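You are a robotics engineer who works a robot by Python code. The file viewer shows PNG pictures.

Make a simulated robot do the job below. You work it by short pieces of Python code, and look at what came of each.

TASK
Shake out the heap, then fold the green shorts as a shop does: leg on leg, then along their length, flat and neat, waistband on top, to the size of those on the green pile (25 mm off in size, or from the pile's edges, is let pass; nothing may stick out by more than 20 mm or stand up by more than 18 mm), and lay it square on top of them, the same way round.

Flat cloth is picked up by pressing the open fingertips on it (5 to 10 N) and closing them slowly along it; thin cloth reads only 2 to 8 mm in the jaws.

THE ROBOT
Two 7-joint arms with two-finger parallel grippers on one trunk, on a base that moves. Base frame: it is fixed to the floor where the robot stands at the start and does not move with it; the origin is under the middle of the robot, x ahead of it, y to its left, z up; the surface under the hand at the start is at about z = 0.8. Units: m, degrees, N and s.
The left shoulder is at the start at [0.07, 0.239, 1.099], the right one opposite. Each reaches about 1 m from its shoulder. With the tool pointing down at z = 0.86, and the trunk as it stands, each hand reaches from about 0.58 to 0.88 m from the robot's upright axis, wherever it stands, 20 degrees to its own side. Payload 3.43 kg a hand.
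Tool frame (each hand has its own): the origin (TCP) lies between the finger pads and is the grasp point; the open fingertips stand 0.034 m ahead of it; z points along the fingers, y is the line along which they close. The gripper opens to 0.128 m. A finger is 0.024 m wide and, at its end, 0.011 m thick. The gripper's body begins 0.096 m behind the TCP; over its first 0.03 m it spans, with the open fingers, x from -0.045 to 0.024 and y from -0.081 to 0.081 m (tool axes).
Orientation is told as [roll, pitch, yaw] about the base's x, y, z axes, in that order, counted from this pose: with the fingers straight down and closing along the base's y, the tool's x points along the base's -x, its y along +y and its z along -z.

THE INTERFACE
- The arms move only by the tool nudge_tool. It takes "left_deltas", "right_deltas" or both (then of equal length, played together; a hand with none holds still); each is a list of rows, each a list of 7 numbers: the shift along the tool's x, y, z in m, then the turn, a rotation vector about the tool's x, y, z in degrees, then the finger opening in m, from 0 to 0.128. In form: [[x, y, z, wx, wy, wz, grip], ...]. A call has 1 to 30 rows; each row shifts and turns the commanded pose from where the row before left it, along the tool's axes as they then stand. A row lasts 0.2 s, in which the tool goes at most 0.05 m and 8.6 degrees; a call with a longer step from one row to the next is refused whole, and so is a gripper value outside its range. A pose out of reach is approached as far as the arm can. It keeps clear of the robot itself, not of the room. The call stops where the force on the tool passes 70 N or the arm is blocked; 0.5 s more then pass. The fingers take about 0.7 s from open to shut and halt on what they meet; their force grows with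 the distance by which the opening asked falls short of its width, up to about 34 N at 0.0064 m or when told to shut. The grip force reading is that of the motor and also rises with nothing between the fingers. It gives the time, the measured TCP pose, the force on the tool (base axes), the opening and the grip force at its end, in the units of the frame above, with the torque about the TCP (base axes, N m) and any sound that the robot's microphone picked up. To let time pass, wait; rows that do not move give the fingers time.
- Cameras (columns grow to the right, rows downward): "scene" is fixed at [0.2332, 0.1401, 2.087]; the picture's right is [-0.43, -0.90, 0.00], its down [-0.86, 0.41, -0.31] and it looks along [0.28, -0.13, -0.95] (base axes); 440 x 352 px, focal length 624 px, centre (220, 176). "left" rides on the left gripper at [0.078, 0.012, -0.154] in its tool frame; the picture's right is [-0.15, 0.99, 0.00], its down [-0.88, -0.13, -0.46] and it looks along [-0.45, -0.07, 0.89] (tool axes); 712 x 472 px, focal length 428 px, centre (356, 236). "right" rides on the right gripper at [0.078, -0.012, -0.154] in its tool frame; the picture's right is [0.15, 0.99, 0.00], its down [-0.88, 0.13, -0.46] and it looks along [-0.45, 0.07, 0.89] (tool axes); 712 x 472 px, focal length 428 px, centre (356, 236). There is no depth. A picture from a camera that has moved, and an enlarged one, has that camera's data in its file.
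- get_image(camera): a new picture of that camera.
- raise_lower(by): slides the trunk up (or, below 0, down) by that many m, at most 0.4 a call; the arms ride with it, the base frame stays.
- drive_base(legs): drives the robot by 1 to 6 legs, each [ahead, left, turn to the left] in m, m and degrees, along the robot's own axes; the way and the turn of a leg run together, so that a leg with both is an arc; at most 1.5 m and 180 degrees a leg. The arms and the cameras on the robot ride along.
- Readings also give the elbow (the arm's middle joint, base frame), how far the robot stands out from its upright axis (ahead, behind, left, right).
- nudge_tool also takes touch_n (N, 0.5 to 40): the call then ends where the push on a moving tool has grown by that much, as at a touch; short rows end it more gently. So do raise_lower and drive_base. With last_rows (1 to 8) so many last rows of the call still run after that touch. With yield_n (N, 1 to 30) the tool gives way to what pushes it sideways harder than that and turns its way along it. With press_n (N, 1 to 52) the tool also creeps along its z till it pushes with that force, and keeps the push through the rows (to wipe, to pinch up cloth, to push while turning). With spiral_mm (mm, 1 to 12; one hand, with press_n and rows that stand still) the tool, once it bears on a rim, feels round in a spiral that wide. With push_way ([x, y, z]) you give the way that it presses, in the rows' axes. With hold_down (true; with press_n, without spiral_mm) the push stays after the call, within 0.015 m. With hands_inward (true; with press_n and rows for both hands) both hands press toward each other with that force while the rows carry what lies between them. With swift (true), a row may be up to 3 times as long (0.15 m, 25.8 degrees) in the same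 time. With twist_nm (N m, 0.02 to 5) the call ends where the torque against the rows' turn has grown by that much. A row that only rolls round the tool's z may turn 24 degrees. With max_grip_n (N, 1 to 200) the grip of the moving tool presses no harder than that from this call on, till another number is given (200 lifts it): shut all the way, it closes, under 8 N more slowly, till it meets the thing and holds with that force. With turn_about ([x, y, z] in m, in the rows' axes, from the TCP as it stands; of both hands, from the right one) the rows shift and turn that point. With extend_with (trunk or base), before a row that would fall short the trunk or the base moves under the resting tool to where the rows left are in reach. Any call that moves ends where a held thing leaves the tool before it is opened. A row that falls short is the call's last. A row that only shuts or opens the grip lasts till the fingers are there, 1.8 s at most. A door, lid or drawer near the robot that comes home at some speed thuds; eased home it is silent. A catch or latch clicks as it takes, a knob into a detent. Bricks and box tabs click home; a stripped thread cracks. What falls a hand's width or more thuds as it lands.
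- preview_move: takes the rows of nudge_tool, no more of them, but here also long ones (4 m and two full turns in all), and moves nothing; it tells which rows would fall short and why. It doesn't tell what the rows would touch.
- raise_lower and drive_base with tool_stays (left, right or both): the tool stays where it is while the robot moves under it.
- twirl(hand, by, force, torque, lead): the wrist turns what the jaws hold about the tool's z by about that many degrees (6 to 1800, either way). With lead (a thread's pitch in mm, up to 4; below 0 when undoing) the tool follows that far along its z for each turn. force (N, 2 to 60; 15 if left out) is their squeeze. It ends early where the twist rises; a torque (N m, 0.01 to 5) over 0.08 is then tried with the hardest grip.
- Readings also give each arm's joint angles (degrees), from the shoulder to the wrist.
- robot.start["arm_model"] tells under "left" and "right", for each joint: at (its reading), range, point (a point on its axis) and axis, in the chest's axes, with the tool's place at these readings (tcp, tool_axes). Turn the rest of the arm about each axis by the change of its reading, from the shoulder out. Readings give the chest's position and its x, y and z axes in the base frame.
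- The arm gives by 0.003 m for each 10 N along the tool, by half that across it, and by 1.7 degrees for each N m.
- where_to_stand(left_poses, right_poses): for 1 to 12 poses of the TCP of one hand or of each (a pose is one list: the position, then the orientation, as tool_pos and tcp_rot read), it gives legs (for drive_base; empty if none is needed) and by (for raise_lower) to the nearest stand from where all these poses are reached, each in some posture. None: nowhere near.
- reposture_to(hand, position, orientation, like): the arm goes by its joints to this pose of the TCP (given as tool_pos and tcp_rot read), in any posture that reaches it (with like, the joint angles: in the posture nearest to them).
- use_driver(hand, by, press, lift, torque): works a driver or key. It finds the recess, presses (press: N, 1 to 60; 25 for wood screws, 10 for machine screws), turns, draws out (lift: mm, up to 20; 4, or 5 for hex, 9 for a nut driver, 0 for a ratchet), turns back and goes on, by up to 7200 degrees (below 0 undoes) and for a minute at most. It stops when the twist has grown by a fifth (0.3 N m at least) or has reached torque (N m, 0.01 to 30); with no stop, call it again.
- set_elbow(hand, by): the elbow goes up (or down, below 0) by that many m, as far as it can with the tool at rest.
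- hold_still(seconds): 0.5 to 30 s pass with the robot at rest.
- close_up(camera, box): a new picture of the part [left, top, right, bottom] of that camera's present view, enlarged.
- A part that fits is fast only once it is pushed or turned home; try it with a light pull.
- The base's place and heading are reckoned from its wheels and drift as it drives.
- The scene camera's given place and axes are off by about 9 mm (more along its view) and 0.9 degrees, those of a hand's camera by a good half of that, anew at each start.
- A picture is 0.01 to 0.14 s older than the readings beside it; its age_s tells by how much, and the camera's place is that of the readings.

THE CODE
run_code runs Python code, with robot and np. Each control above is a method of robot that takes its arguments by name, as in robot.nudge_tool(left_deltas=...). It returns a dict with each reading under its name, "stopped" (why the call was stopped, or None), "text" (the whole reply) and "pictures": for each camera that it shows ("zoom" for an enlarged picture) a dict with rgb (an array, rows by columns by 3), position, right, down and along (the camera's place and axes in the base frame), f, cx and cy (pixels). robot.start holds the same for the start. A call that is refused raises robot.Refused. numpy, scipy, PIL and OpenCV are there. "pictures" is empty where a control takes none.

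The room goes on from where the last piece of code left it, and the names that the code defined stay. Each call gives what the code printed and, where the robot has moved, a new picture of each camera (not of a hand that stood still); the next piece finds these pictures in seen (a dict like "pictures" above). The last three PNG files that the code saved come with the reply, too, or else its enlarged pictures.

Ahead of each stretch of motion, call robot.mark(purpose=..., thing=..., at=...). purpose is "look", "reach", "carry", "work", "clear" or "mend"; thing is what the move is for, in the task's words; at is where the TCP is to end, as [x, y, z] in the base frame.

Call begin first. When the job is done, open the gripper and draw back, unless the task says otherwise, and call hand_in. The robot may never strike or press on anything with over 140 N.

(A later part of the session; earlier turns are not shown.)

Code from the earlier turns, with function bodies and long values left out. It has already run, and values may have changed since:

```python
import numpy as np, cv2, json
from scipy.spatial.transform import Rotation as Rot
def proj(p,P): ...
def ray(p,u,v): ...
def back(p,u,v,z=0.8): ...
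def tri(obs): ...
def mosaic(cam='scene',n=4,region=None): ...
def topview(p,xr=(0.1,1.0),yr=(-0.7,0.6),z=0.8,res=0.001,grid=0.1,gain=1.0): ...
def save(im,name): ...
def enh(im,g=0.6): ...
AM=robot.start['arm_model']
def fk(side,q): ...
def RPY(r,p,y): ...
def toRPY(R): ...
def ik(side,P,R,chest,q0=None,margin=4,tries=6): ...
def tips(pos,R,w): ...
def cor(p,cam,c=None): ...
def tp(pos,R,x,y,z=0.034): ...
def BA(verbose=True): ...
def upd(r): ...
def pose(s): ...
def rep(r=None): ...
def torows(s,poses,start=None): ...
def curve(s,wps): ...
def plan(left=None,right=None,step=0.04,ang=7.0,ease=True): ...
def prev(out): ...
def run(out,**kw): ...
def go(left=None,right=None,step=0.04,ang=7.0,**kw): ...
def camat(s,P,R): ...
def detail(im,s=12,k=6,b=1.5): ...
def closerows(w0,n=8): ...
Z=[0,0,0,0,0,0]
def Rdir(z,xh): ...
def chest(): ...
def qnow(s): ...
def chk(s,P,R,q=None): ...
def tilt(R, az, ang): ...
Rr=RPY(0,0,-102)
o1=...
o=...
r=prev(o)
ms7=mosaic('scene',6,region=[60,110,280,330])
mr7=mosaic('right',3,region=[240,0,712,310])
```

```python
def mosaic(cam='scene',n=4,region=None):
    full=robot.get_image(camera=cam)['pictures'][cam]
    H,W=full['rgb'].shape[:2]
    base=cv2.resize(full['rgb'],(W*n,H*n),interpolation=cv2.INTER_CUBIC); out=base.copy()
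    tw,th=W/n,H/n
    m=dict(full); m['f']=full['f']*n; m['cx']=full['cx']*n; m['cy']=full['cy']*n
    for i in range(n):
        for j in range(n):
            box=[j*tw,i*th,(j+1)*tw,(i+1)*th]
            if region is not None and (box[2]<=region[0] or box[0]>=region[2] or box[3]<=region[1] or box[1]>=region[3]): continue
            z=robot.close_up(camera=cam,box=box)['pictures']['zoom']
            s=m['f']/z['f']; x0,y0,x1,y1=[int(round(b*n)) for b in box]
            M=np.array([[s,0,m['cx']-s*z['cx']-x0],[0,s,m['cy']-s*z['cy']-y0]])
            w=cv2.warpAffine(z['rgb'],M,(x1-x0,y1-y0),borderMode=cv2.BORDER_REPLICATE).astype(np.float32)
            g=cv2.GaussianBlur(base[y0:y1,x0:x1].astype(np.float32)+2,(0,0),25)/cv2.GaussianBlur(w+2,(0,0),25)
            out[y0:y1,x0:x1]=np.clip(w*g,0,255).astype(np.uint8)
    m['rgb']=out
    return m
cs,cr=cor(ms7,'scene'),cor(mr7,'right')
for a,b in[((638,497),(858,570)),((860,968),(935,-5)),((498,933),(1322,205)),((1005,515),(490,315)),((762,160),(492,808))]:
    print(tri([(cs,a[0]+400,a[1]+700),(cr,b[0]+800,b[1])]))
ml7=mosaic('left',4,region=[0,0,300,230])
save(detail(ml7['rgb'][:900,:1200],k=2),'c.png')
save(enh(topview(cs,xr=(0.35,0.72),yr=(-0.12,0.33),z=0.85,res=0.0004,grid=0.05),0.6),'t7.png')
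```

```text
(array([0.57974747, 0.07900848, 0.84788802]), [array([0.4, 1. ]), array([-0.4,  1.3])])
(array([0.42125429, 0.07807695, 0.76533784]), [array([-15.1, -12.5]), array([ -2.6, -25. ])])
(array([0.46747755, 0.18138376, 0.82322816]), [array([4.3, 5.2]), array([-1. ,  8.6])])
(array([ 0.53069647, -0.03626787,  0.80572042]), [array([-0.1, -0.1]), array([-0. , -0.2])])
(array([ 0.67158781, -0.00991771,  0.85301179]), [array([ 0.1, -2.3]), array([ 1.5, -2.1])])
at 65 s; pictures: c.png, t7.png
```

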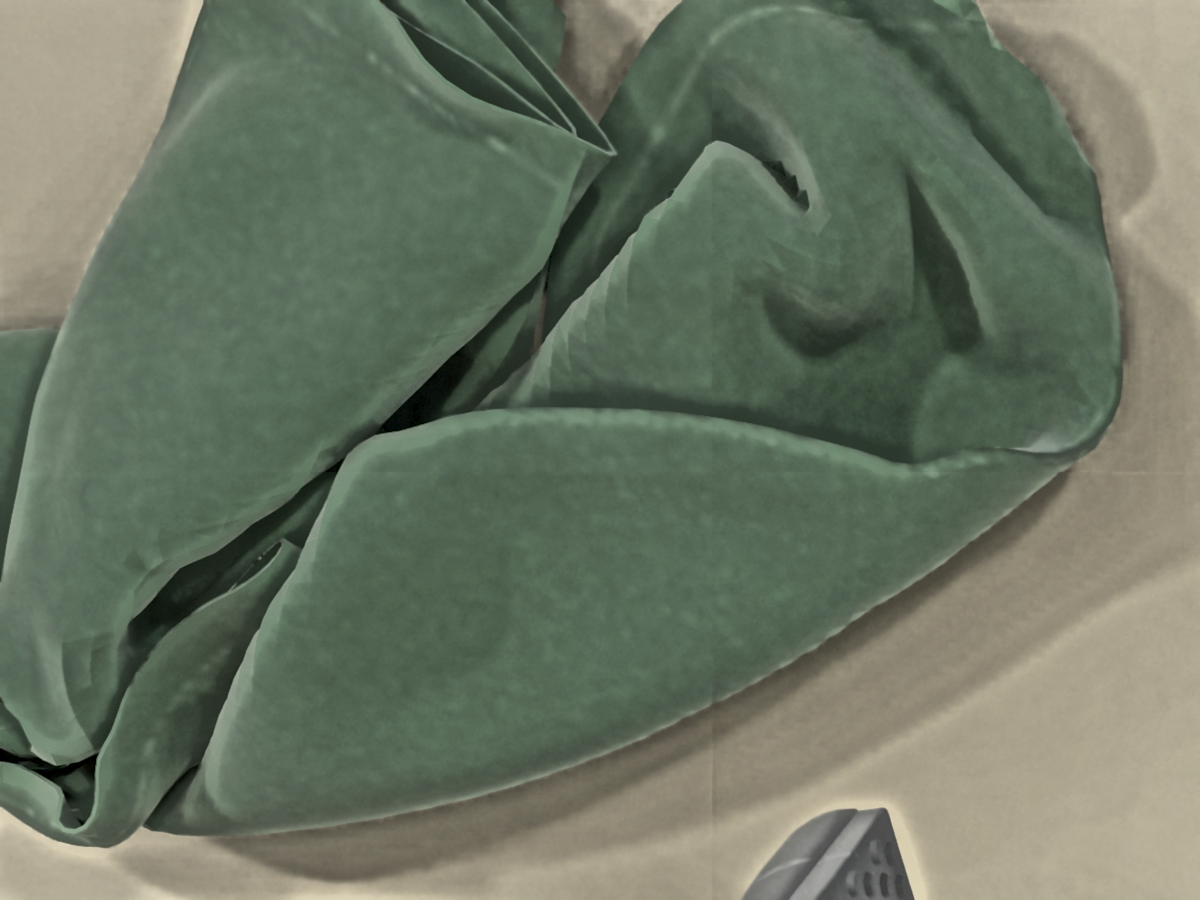

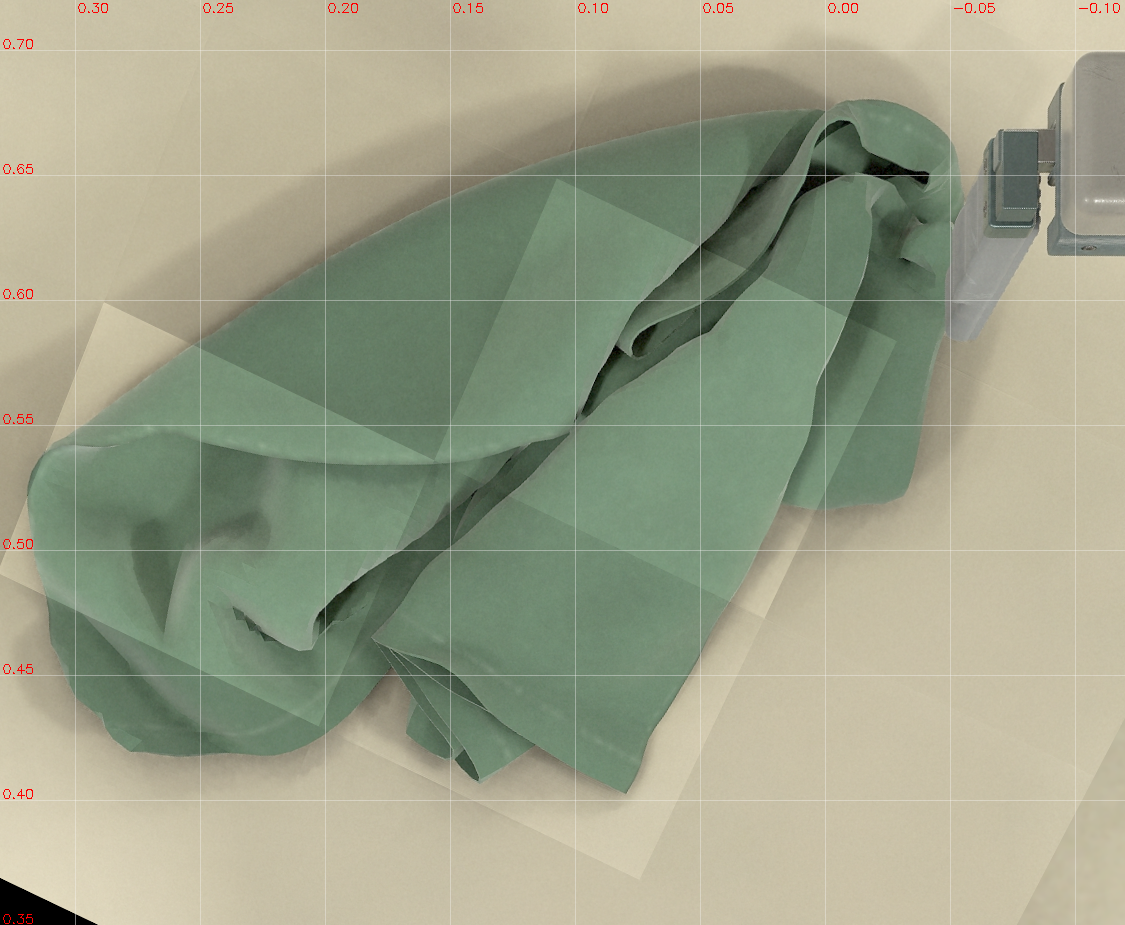

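```python
robot.mark(purpose='reach',thing='green shorts, waistband end',at=[0.585,0.072,0.94])
o=plan(right=[([0.57,0.02,1.01],RPY(0,0,-30),0.09),([0.585,0.072,0.94],RPY(0,0,-45),0.07)])
r=prev(o)
if 'every row' in r['text']: run(o)
mr8=mosaic('right',3,region=[240,0,470,310])
save(detail(mr8['rgb'][:1000,600:1550],k=1.5),'b.png')
```

```text
preview 7 rows: every row is in reach
t 66.6 stopped None chest [0.0052, 0.0024, 1.2805]
  left [0.5195, 0.4197, 1.2008] [0.0, 0.3, 10.0] F [0.4, 0.0, 0.5] w 0.128 gf 0.0 q [100.4, 66.1, -77.8, 108.7, 101.4, -109.1, 55.0]
  right [0.5842, 0.0719, 0.9394] [-0.2, 0.3, -44.7] F [0.0, 0.3, 0.6] w 0.07 gf 0.1 q [100.6, 0.1, -122.2, 86.4, -75.2, 59.2, -56.3]
at 67 s; pictures: scene, right, b.png
```

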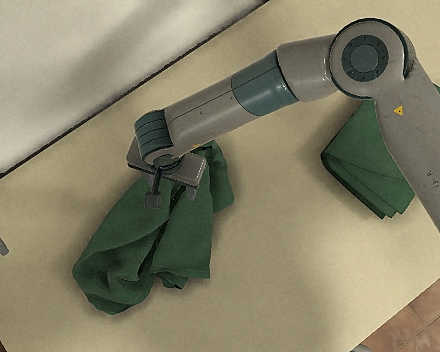

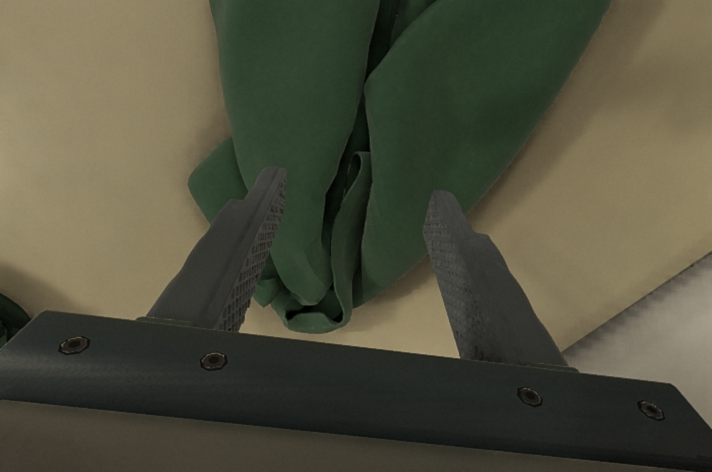

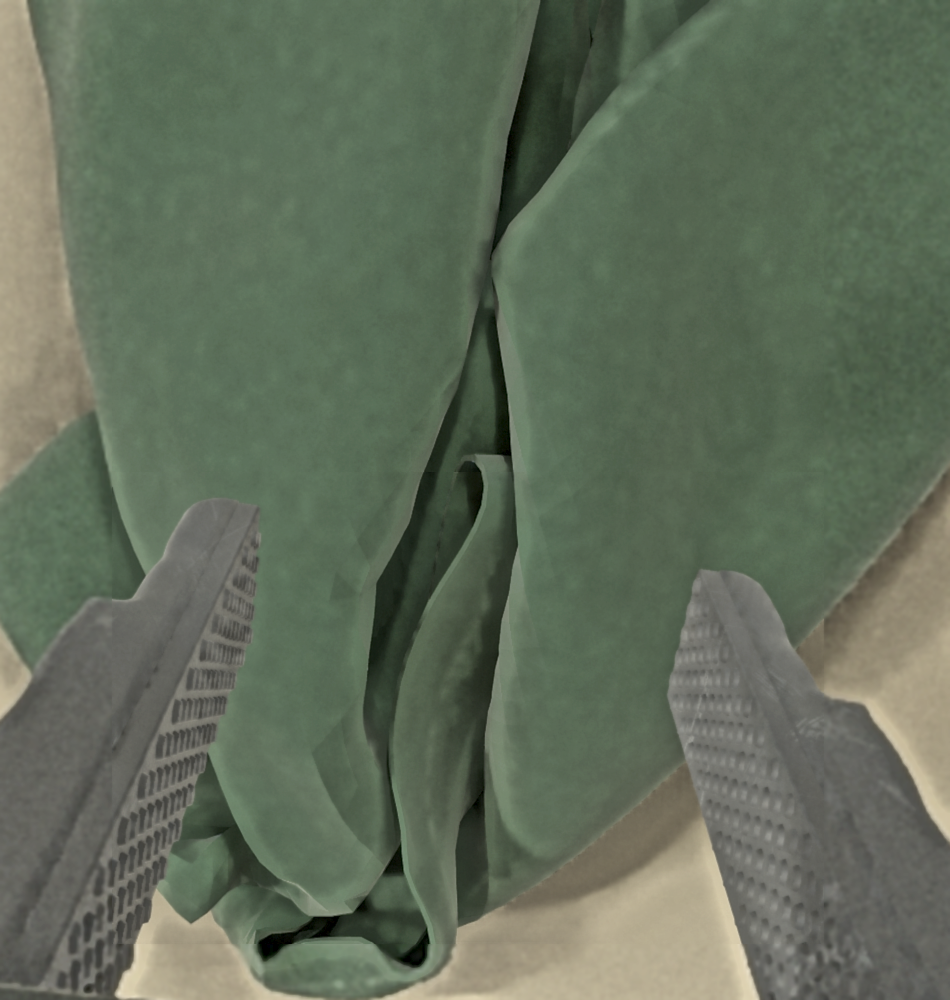

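```python
c8=cor(mr8,'right'); cl=cor(ml7,'left')
print('U',tri([(cs,1038,1197),(cr,1658,570),(c8,1075,457),(cl,283,540)]))
print('flap kink',tri([(cs,1116,1137),(cr,1535,582),(c8,972,590)]))
print('fold pt',tri([(cs,1015,1298),(c8,1095,262),(cl,375,435)]))
def curve3(pa,A,pb,B):
    # points of polyline A (camera pa) matched by epipolar distance to polyline B (camera pb)
    B=np.array(B,float); Bd=np.vstack([np.linspace(B[i],B[i+1],30) for i in range(len(B)-1)]); out=[]
    for a in A:
        best=min(((np.abs(np.array(t[1])).sum(),t[0]) for t in (tri([(pa,*a),(pb,*b)]) for b in Bd)),key=lambda t:t[0]); out.append(best[1]); print(a,np.round(best[1],3),round(best[0],1))
    return out
rim8=[(1083,490),(1060,555),(1025,615),(998,690),(992,760),(1005,850)]
rimL=[(283,540),(272,560),(240,587),(200,610),(165,640),(135,680),(110,725),(98,770)]
curve3(c8,rim8,cl,rimL);
save(enh(topview(c8,xr=(0.52,0.68),yr=(-0.02,0.15),z=0.85,res=0.0002,grid=0.02),0.6),'t8.png')
```

```text
U (array([0.57780809, 0.07882533, 0.84637942]), [array([3.6, 7. ]), array([-0.7, -6.8]), array([ 8.9, -2.5]), array([-3.9, 13.6])])
flap kink (array([0.58749174, 0.04453988, 0.84916076]), [array([ 5.1, -1.9]), array([ 2.6, -1. ]), array([ 6.5, -1.4])])
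fold pt (array([0.5521175 , 0.10046057, 0.8233237 ]), [array([ 4.7, 15.3]), array([0.7, 2. ]), array([-0.6, 17.3])])
(1083, 490) [0.582 0.076 0.854] 0.0
(1060, 555) [0.589 0.065 0.858] 0.2
(1025, 615) [0.598 0.049 0.85 ] 0.3
(998, 690) [0.61  0.032 0.845] 1.0
(992, 760) [0.623 0.021 0.847] 0.8
(1005, 850) [0.641 0.011 0.852] 0.9
at 67 s; pictures: t8.png
```

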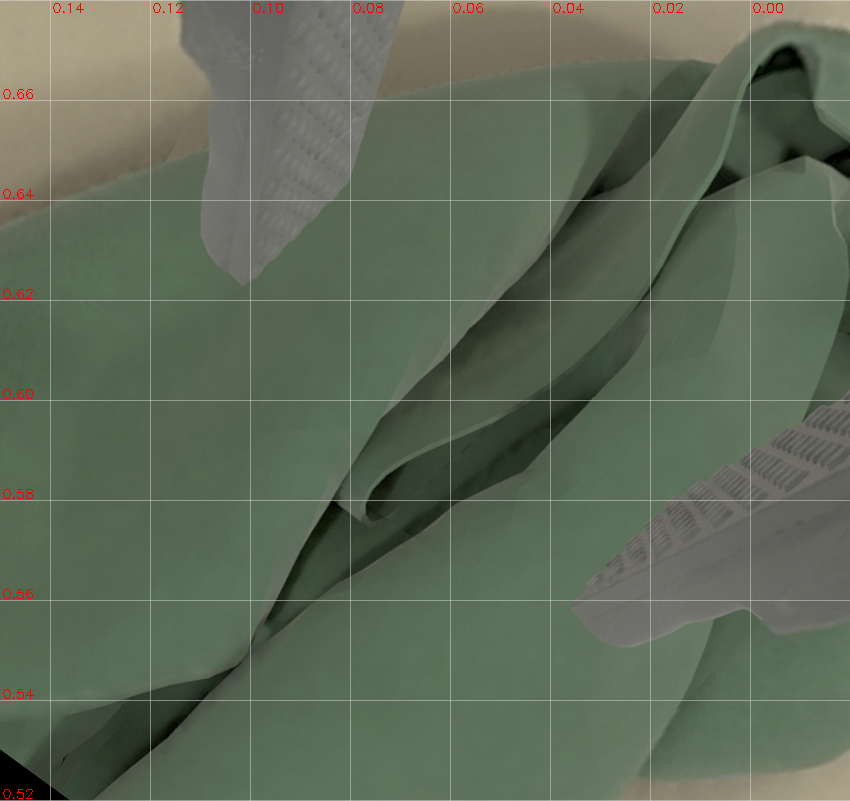

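```python
robot.mark(purpose='reach',thing='green shorts, waistband end',at=[0.595,0.0755,0.853])
Rg=RPY(0,0,-58)
go(right=[([0.594,0.075,0.905],Rg,0.028)],step=0.02)
r=go(right=[([0.595,0.0755,0.853],Rg,0.028)],step=0.008,touch_n=4)
z=robot.close_up(camera='right',box=[240,100,480,300]); save(enh(z['pictures']['zoom']['rgb'],0.5),'a.png')
```

```text
t 67.5 stopped None chest [0.0053, 0.0027, 1.28]
  left [0.5195, 0.4202, 1.2005] [0.0, 0.3, 10.0] F [-0.1, 0.0, -0.4] w 0.128 gf 0.1 q [100.4, 66.1, -77.8, 108.6, 101.4, -109.1, 54.9]
  right [0.5945, 0.0746, 0.9044] [0.0, -0.1, -58.1] F [-0.7, -0.4, 0.5] w 0.028 gf 0.1 q [98.2, -1.9, -125.3, 82.5, -75.3, 56.3, -44.5]
t 70.3 stopped stopped in row 7 (right hand): the force on the tool changed by as much as was asked; the commanded pose now lies on the row's line, as far along as the tool got chest [0.0052, 0.0027, 1.2799]
  left [0.5198, 0.4202, 1.2003] [0.0, 0.3, 10.0] F [0.1, 0.1, -0.4] w 0.128 gf 0.1 q [100.4, 66.0, -77.8, 108.5, 101.4, -109.1, 54.9]
  right [0.5954, 0.0756, 0.8596] [0.2, -0.1, -58.0] F [-0.1, 0.8, 2.9] w 0.0283 gf 1.2 q [93.7, -3.0, -127.0, 79.3, -78.1, 54.2, -44.6]
at 70 s; pictures: scene, right, a.png
```

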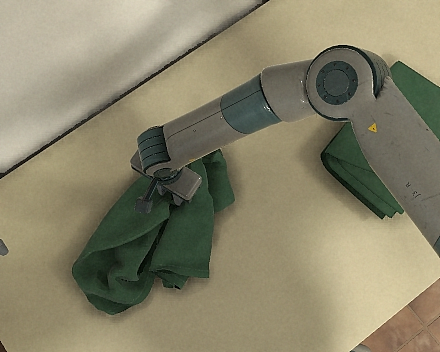

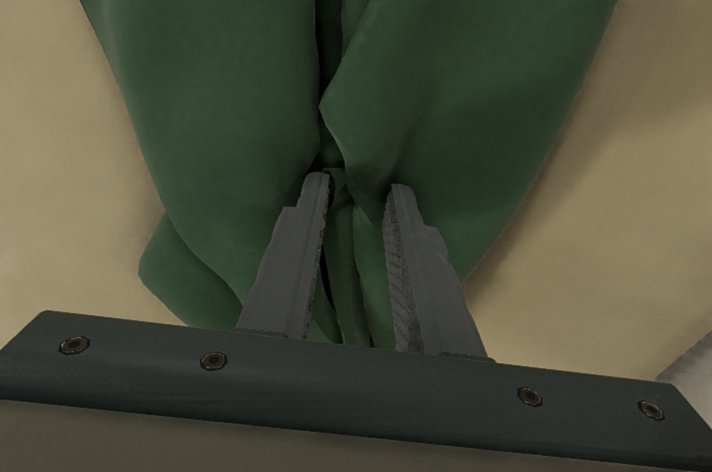

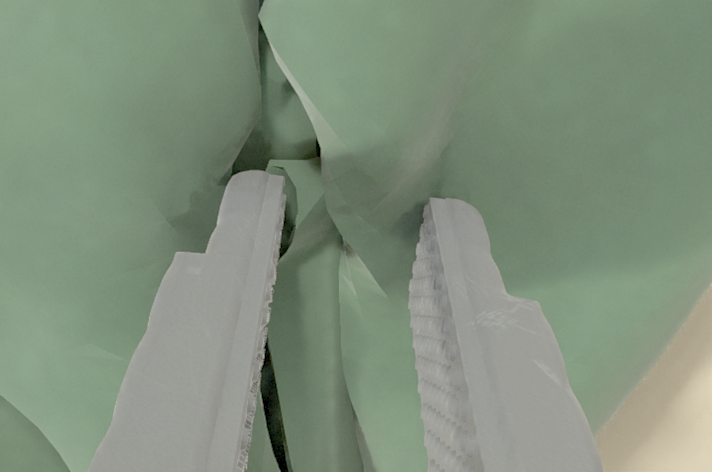

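```python
r=run({'right':[Z+[0.014],Z+[0.0],Z+[0.0],Z+[0.0],Z+[0.0]]},press_n=4)
z=robot.close_up(camera='right',box=[240,100,480,300]); save(enh(z['pictures']['zoom']['rgb'],0.5),'a.png')
```

```text
t 72.7 stopped None chest [0.005, 0.0027, 1.28]
  left [0.5196, 0.4202, 1.2005] [0.0, 0.3, 10.0] F [-0.1, 0.0, -0.7] w 0.128 gf 0.1 q [100.4, 66.0, -77.8, 108.5, 101.4, -109.1, 54.9]
  right [0.5949, 0.076, 0.8595] [0.3, -0.3, -58.0] F [0.9, 0.7, 4.6] w 0.0043 gf 34.1 q [93.7, -3.1, -127.1, 79.4, -78.3, 54.2, -44.3]
at 73 s; pictures: scene, right, a.png
```

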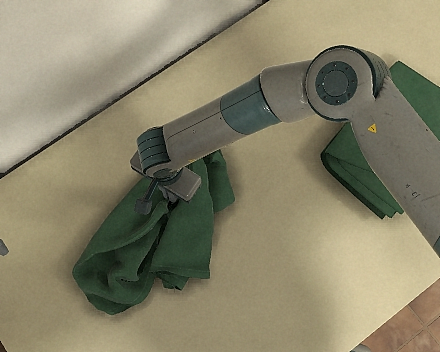

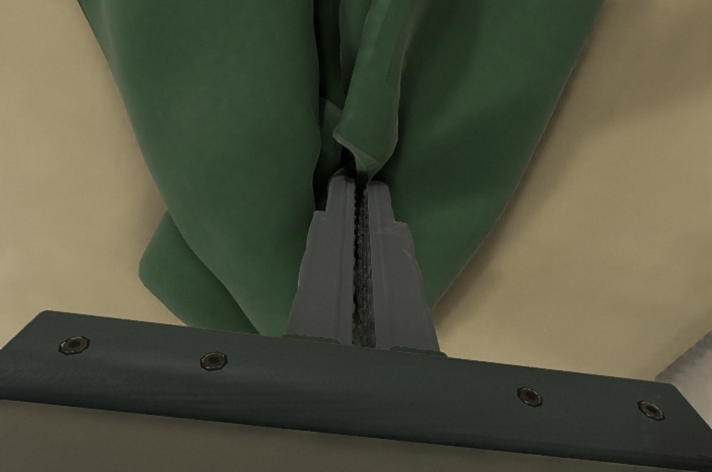

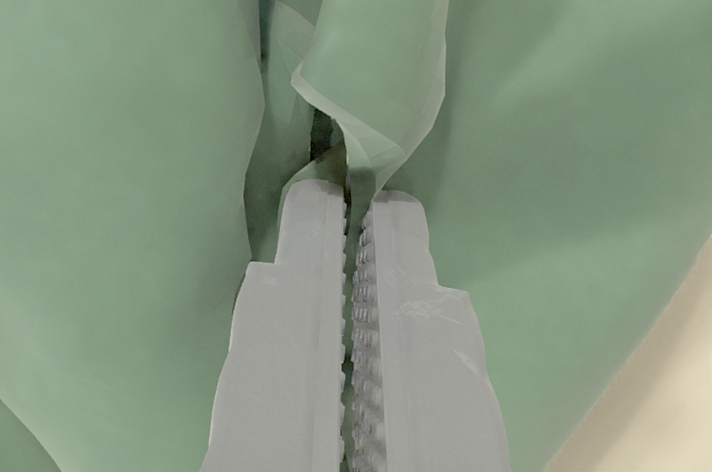

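```python
robot.mark(purpose='work',thing='green shorts, lift by the waistband end',at=[0.52,-0.02,1.47])
o=plan(right=[([0.59,0.075,0.98],Rg,0),([0.54,0.05,1.22],Rg,0),([0.52,-0.02,1.47],Rg,0)],
       left=[([0.51,0.41,1.22],RPY(-8,0,30)),([0.49,0.38,1.27],Rdir([0.15,-0.6,-0.78],[-0.4,-0.7,0.5])),([0.45,0.31,1.32],Rdir([0.22,-0.96,-0.08],[0,0,1]))],step=0.035,ang=8)
r=prev(o)
if 'every row' in r['text']: run(o)
```

```text
preview 18 rows: left hand would fall short: row 18 (row 18: joint 3, 5 at its end (1 is at the shoulder); short by 0.008 m and 4.0 degrees; another posture of the arm reaches the last pose; with extend_with the robot looks for a place from which the rows are in reach)
at 73 s; pictures: scene
```

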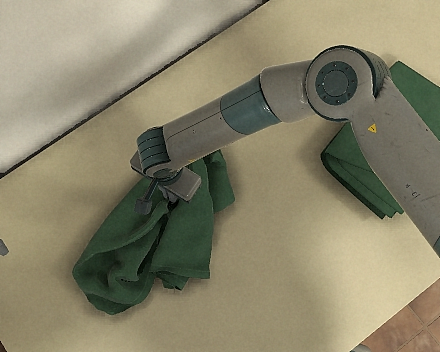

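```python
o=plan(right=[([0.59,0.075,0.98],Rg,0),([0.54,0.05,1.22],Rg,0),([0.52,-0.02,1.47],Rg,0)],
       left=[([0.51,0.41,1.22],RPY(-8,0,25)),([0.49,0.37,1.28],Rdir([0.15,-0.55,-0.8],[-0.5,-0.7,0.4])),([0.45,0.30,1.34],Rdir([0.25,-0.92,-0.28],[0,0,1]))],step=0.035,ang=8)
r=prev(o)
if 'every row' in r['text']: run(o)
```

```text
preview 18 rows: every row is in reach
t 77.6 stopped None chest [0.0041, 0.0024, 1.2795]
  left [0.45, 0.3003, 1.3395] [0.3, 73.7, 105.7] F [1.5, 7.1, -5.0] w 0.128 gf 0.0 q [94.4, 89.2, -72.0, 121.4, 153.1, -53.1, 129.9]
  right [0.5227, -0.0206, 1.4685] [-0.1, 0.1, -57.9] F [-0.5, -0.2, -2.7] w 0.0037 gf 33.8 q [139.3, 12.1, -100.1, 73.3, -43.8, 104.5, -59.1]
at 78 s; pictures: scene, right, left
```

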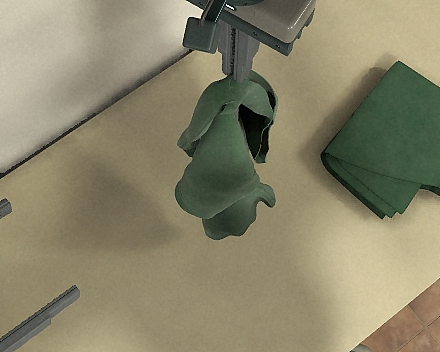

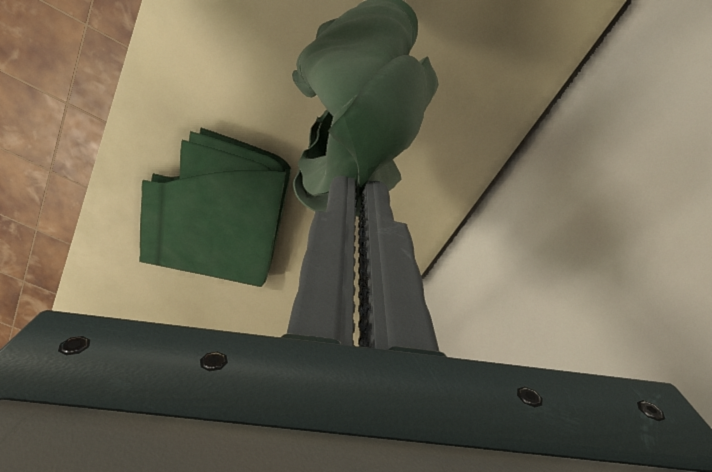

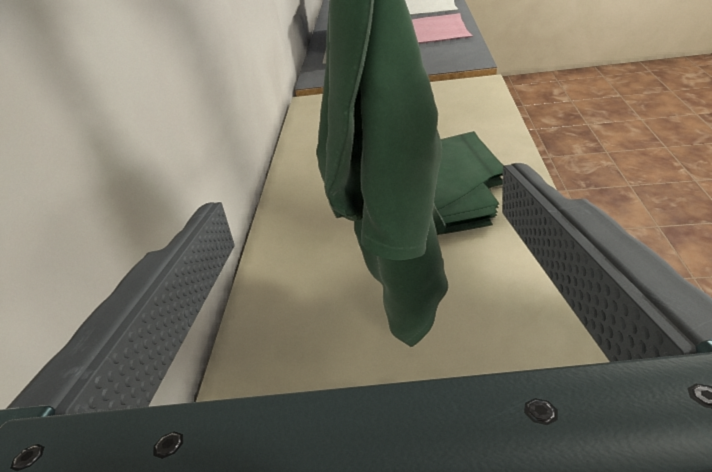

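```python
r=upd(robot.hold_still(seconds=1.0))
ms9=mosaic('scene',6,region=[150,60,290,245]); ml9=mosaic('left',3,region=[290,0,470,360]); mr9=mosaic('right',3,region=[250,0,470,300])
save(detail(ms9['rgb'][330:1500,1000:1750],k=2),'a.png'); save(detail(ml9['rgb'][:1100,880:1450],k=2.5),'b.png'); save(detail(mr9['rgb'][:750,800:1400],k=2),'c.png')
```

```text
at 83 s; pictures: scene, a.png, b.png, c.png
```

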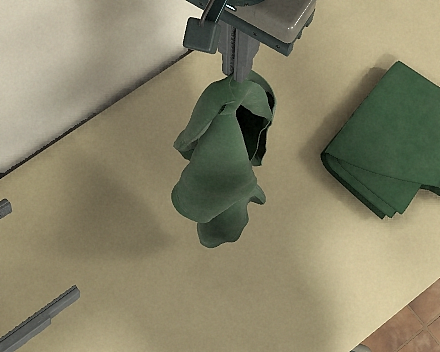

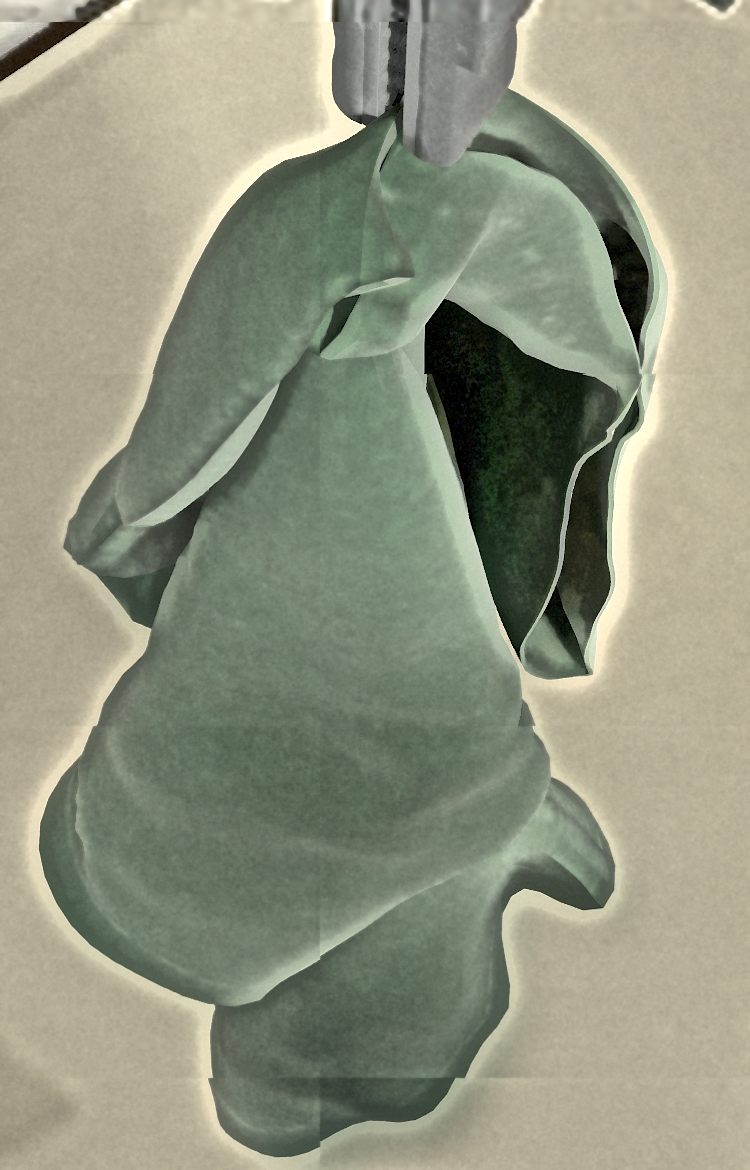

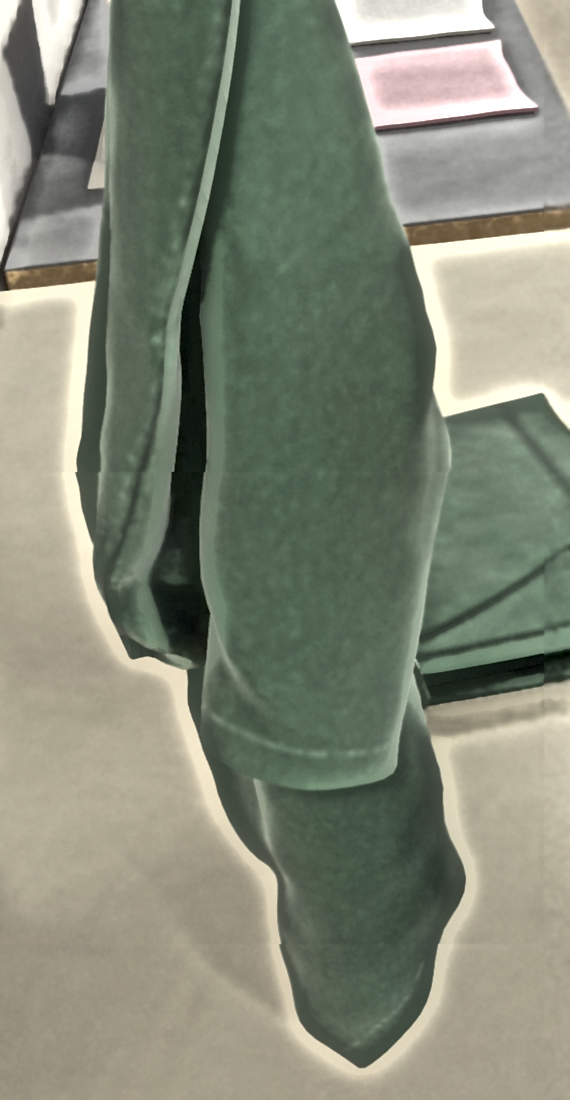

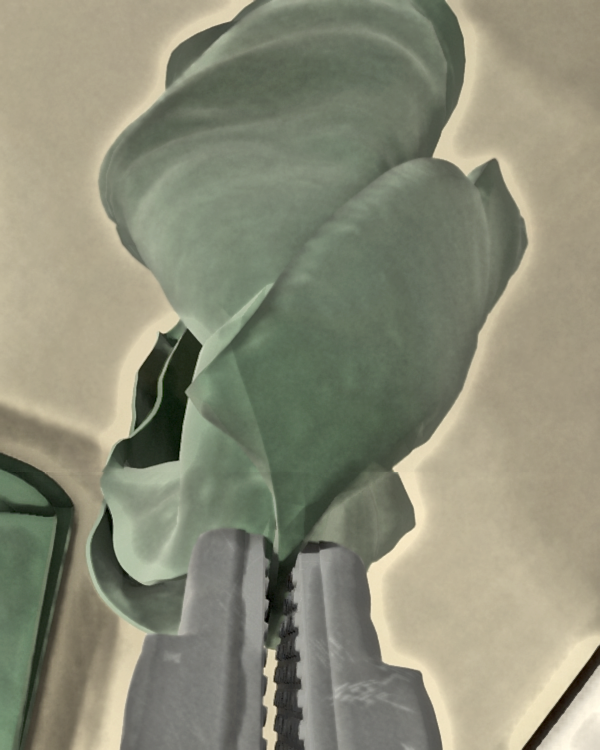

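```python
cs,cr,cl=cor(ms9,'scene'),cor(mr9,'right'),cor(ml9,'left')
for a,b in[((590,672),(160,333)),((525,660),(183,322)),((610,432),(125,440)),((410,275),(188,392)),((320,355),(275,283))]:
    print(a,tri([(cs,a[0]+1000,a[1]+330),(cr,b[0]+800,b[1])]))
print('lowest',tri([(cs,1280,1485),(cl,880+362,1067)]))
for az in(-45,-60,-75):
  for dn in(0,15):
    a=np.radians(az);d=np.radians(dn)
    chk('left',[0.50,0.07,1.15],Rdir([np.cos(a)*np.cos(d),np.sin(a)*np.cos(d),-np.sin(d)],[0,0,1]))
```

```text
(590, 672) (array([ 0.50232238, -0.07379269,  1.06852478]), [array([-3.4,  1.6]), array([-1.6,  1.9])])
(525, 660) (array([ 0.50486153, -0.05542669,  1.09940109]), [array([ 5.1, -2.4]), array([ 2.6, -3. ])])
(610, 432) (array([ 0.5025219 , -0.06566194,  1.25716555]), [array([-1.5,  1.2]), array([-0.7,  1.3])])
(410, 275) (array([ 0.48948342, -0.00328873,  1.43093512]), [array([-1. ,  0.6]), array([-0.9,  1.2])])
(320, 355) (array([0.49139263, 0.01474869, 1.40735444]), [array([-2.2,  0.5]), array([-2.1,  1.6])])
lowest (array([0.47581977, 0.04266397, 0.8069655 ]), [array([-11.9, -35.9]), array([22.4,  7.6])])
left [0.5, 0.07, 1.15] err 3.39 [ 47.  54. -71. 140. 160.  32.  79.] elbow [0.28 0.57 1.1 ] wrist [0.37 0.25 1.13]
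left [0.5, 0.07, 1.15] err 4.87 [ 106.   49. -128.  140.  160.   39.  112.] elbow [0.36 0.55 1.35] wrist [0.39 0.24 1.2 ]
left [0.5, 0.07, 1.15] err 0.00 [ 69.  60. -92. 139. 144.  20. 104.] elbow [0.29 0.6  1.19] wrist [0.38 0.27 1.15]
left [0.5, 0.07, 1.15] err 0.73 [ 104.   55. -123.  140.  160.   23.  106.] elbow [0.33 0.58 1.33] wrist [0.39 0.27 1.21]
left [0.5, 0.07, 1.15] err 0.00 [ 55.  59. -70. 129. 145.  -9. 105.] elbow [0.28 0.59 1.15] wrist [0.44 0.3  1.15]
left [0.5, 0.07, 1.15] err 0.00 [ 86.  60. -98. 132.  99.  -8. 161.] elbow [0.31 0.6  1.26] wrist [0.44 0.29 1.21]
at 83 s; pictures: none, as the robot has not moved
```

```python
def Raz(az,dn):
    a=np.radians(az);d=np.radians(dn); return Rdir([np.cos(a)*np.cos(d),np.sin(a)*np.cos(d),-np.sin(d)],[0,0,1])
robot.mark(purpose='reach',thing='green shorts, second waistband corner',at=[0.48,0.20,1.17])
o=plan(right=[([0.52,-0.04,1.485],RPY(0,0,-130),0),([0.52,-0.05,1.49],RPY(0,0,-205),0)],
       left=[([0.46,0.26,1.25],Raz(-80,18)),([0.48,0.20,1.17],Raz(-85,18))],step=0.035,ang=7.5)
r=prev(o)
if 'every row' in r['text']:
    run(o); r=upd(robot.hold_still(seconds=1.5))
    ms10=mosaic('scene',6,region=[150,60,290,234]); ml10=mosaic('left',3,region=[240,0,470,310]); mr10=mosaic('right',3,region=[250,0,470,300])
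    save(detail(ms10['rgb'][330:1400,900:1750],k=2),'a.png'); save(detail(ml10['rgb'][:1000,680:1450],k=2),'b.png'); save(detail(mr10['rgb'][:750,800:1400],k=2),'c.png')
```

```text
preview 20 rows: every row is in reach
t 88.4 stopped None chest [0.0042, 0.002, 1.2807]
  left [0.4812, 0.2001, 1.1697] [-0.2, 72.0, 95.0] F [2.3, 7.4, -3.9] w 0.128 gf 0.0 q [81.2, 75.9, -85.9, 123.2, 150.2, -39.7, 108.3]
  right [0.5194, -0.05, 1.4907] [0.2, -0.2, 155.1] F [-0.2, 0.2, -2.5] w 0.0035 gf 34.4 q [152.3, 10.0, -122.7, 72.4, -28.6, 98.5, 73.0]
at 91 s; pictures: scene, right, left, a.png, b.png, c.png
```

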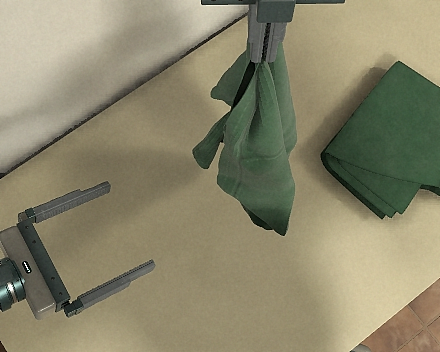

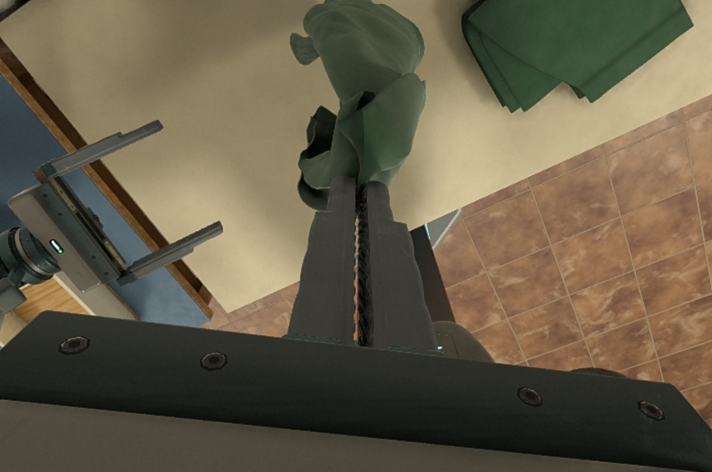

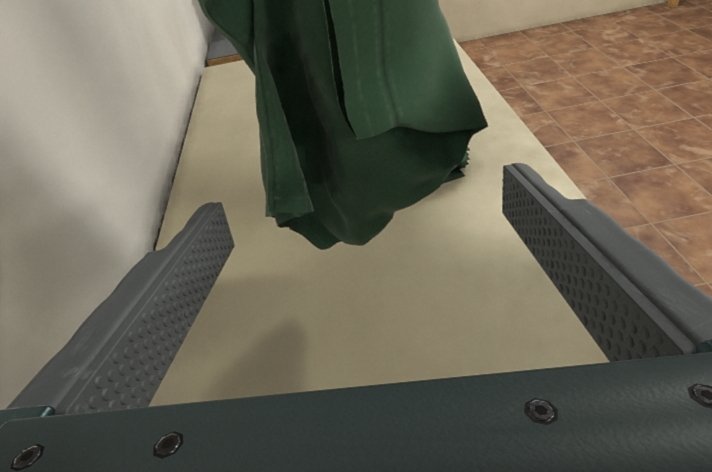

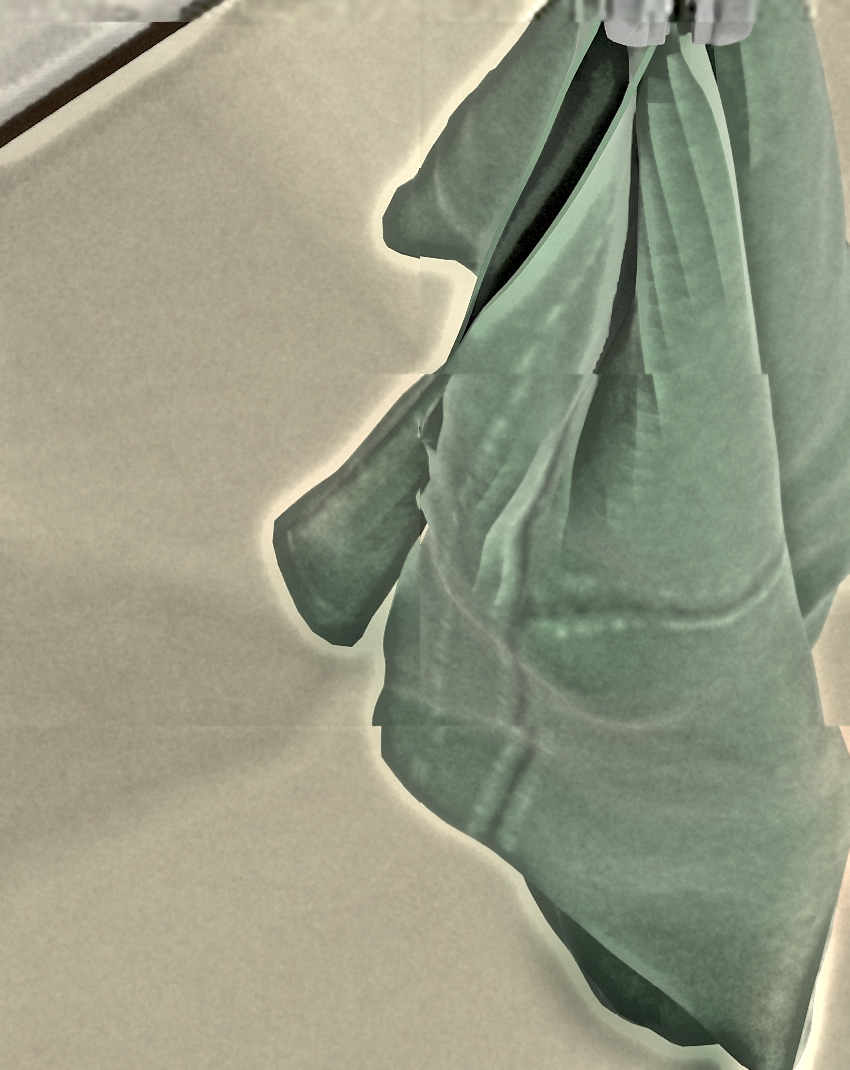

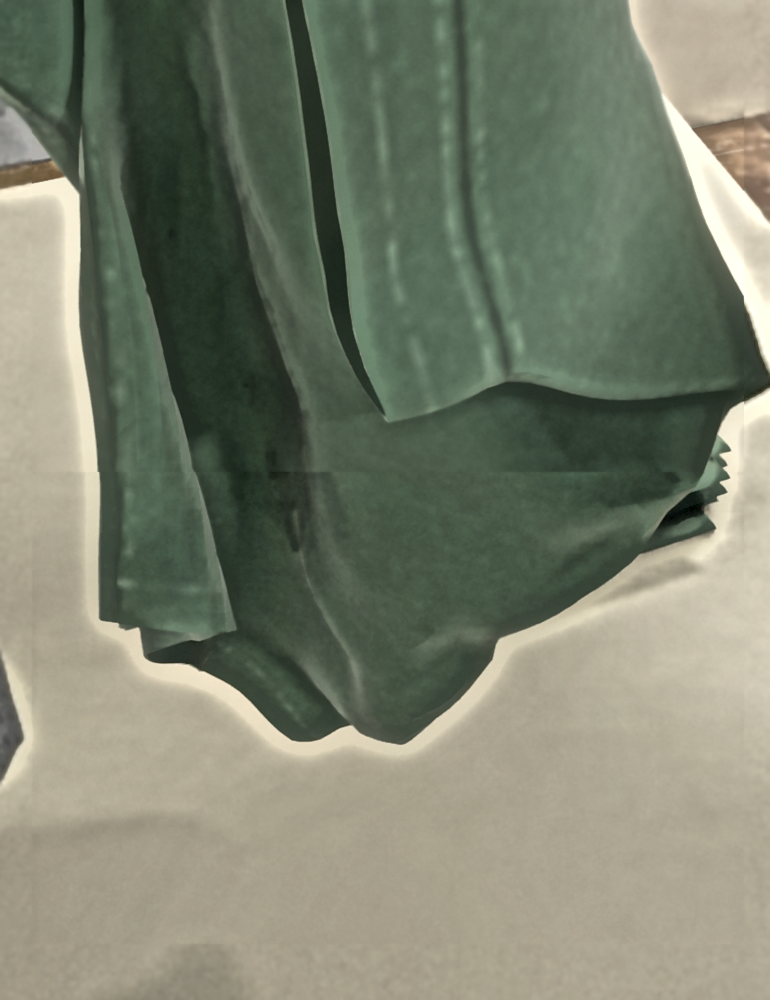

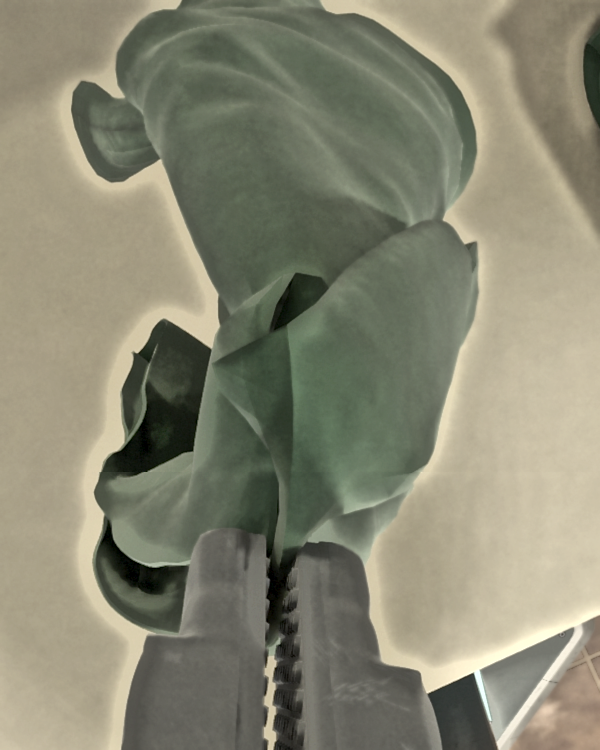

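```python
r=upd(robot.hold_still(seconds=1.0))
zl=robot.close_up(camera='left',box=[280,10,500,156])['pictures']['zoom']
zs=robot.close_up(camera='scene',box=[195,130,285,202])['pictures']['zoom']
zr=robot.close_up(camera='right',box=[270,80,420,180])['pictures']['zoom']
for z,n in((zl,'a'),(zs,'b'),(zr,'c')): save(detail(z['rgb'],k=2),n+'.png')
print(r['clock'])
```

```text
94.3
at 94 s; pictures: scene, a.png, b.png, c.png
```

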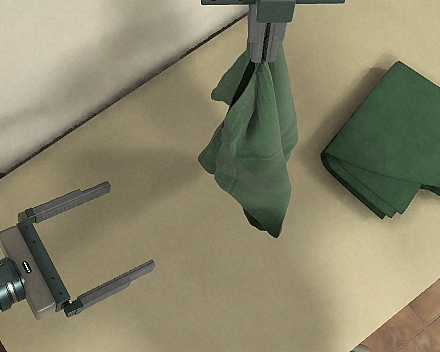

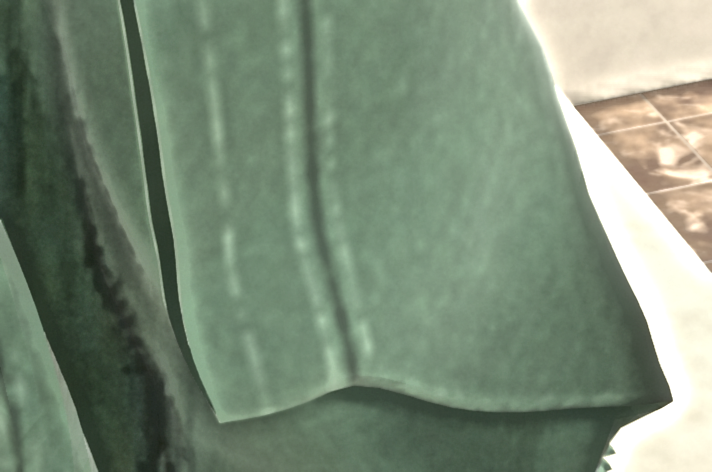

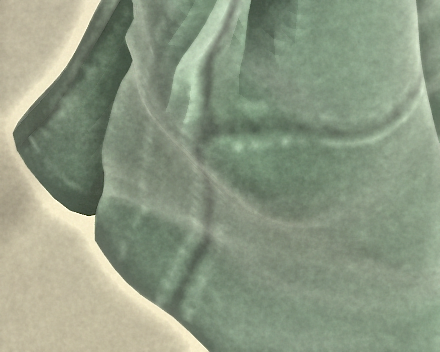

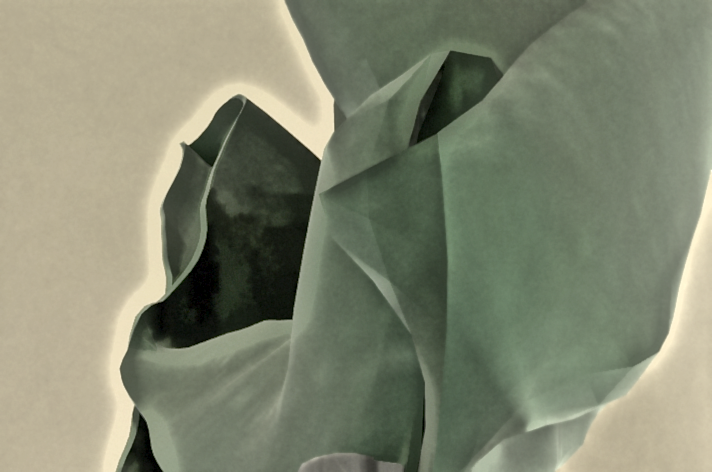

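```python
cs,cr,cl=cor(zs,'scene'),cor(zr,'right'),cor(zl,'left')
print(tri([(cl,220,422),(cs,96,240)])); print(tri([(cl,220,422),(cr,243,97)])); print(tri([(cl,220,422),(cr,182,145)]))
print('groove',tri([(cl,355,382),(cs,172,310)]))
curve3(cl,[(312,200),(308,50)],cs,[(172,310),(195,270),(210,235),(207,170),(205,100),(210,60)]);
curve3(cl,[(185,330),(170,220),(145,60)],cr,[(182,145),(172,180),(162,215),(165,280),(150,305),(130,340)]);
curve3(cl,[(185,330),(170,220),(145,60)],cr,[(243,97),(220,160),(205,200),(200,250),(165,300),(130,340)]);
```

```text
(array([0.51051307, 0.01511448, 1.09813033]), [array([-3.2, -0.5]), array([1. , 2.2])])
(array([ 5.13585982e-01, -4.45302682e-04,  1.08765540e+00]), [array([-4.8,  1.6]), array([2.6, 4.6])])
(array([0.50937016, 0.01789387, 1.09963581]), [array([-0.3,  0.1]), array([0.2, 0.3])])
groove (array([0.47673195, 0.00306406, 1.09886055]), [array([-5.7, -1.1]), array([1.4, 4.3])])
(312, 200) [ 0.482 -0.01   1.141] 0.2
(308, 50) [ 0.479 -0.009  1.176] 0.1
(185, 330) [0.514 0.014 1.124] 5.6
(170, 220) [0.513 0.013 1.151] 0.5
(145, 60) [0.513 0.012 1.186] 0.3
(185, 330) [ 0.517 -0.002  1.115] 0.6
(170, 220) [ 5.160e-01 -1.000e-03  1.144e+00] 0.9
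(145, 60) [ 5.150e-01 -1.000e-03  1.181e+00] 0.6
at 94 s; pictures: none, as the robot has not moved
```

```python
Rl=Raz(-120,10); G=np.array([0.505,0.006,1.124])
robot.mark(purpose='reach',thing='green shorts, second waistband corner',at=list(G))
o=plan(left=[(G-0.09*Rl[:,2],Rl,0.075),(G-0.045*Rl[:,2],Rl,0.07),(G,Rl,0.07)],step=0.025)
r=prev(o)
if 'every row' in r['text']: run(o)
z=robot.close_up(camera='left',box=[180,40,560,300]); save(enh(z['pictures']['zoom']['rgb'],0.5),'a.png')
z=robot.close_up(camera='scene',box=[170,125,280,213]); save(enh(z['pictures']['zoom']['rgb'],0.6),'b.png')
z=robot.close_up(camera='right',box=[240,70,420,190]); save(enh(z['pictures']['zoom']['rgb'],0.6),'c.png')
```

```text
preview 10 rows: every row is in reach
t 97.2 stopped None chest [0.0052, 0.001, 1.2793]
  left [0.5042, 0.0053, 1.1245] [-0.1, 79.9, 59.5] F [4.4, 5.8, -1.8] w 0.069 gf 0.1 q [63.6, 35.5, -67.1, 97.2, 144.4, -67.1, 104.1]
  right [0.5196, -0.0505, 1.4905] [0.1, -0.2, 155.1] F [-0.3, 0.1, -2.1] w 0.0035 gf 33.9 q [152.4, 9.9, -122.7, 72.3, -28.5, 98.7, 73.1]
at 98 s; pictures: scene, left, a.png, b.png, c.png
```

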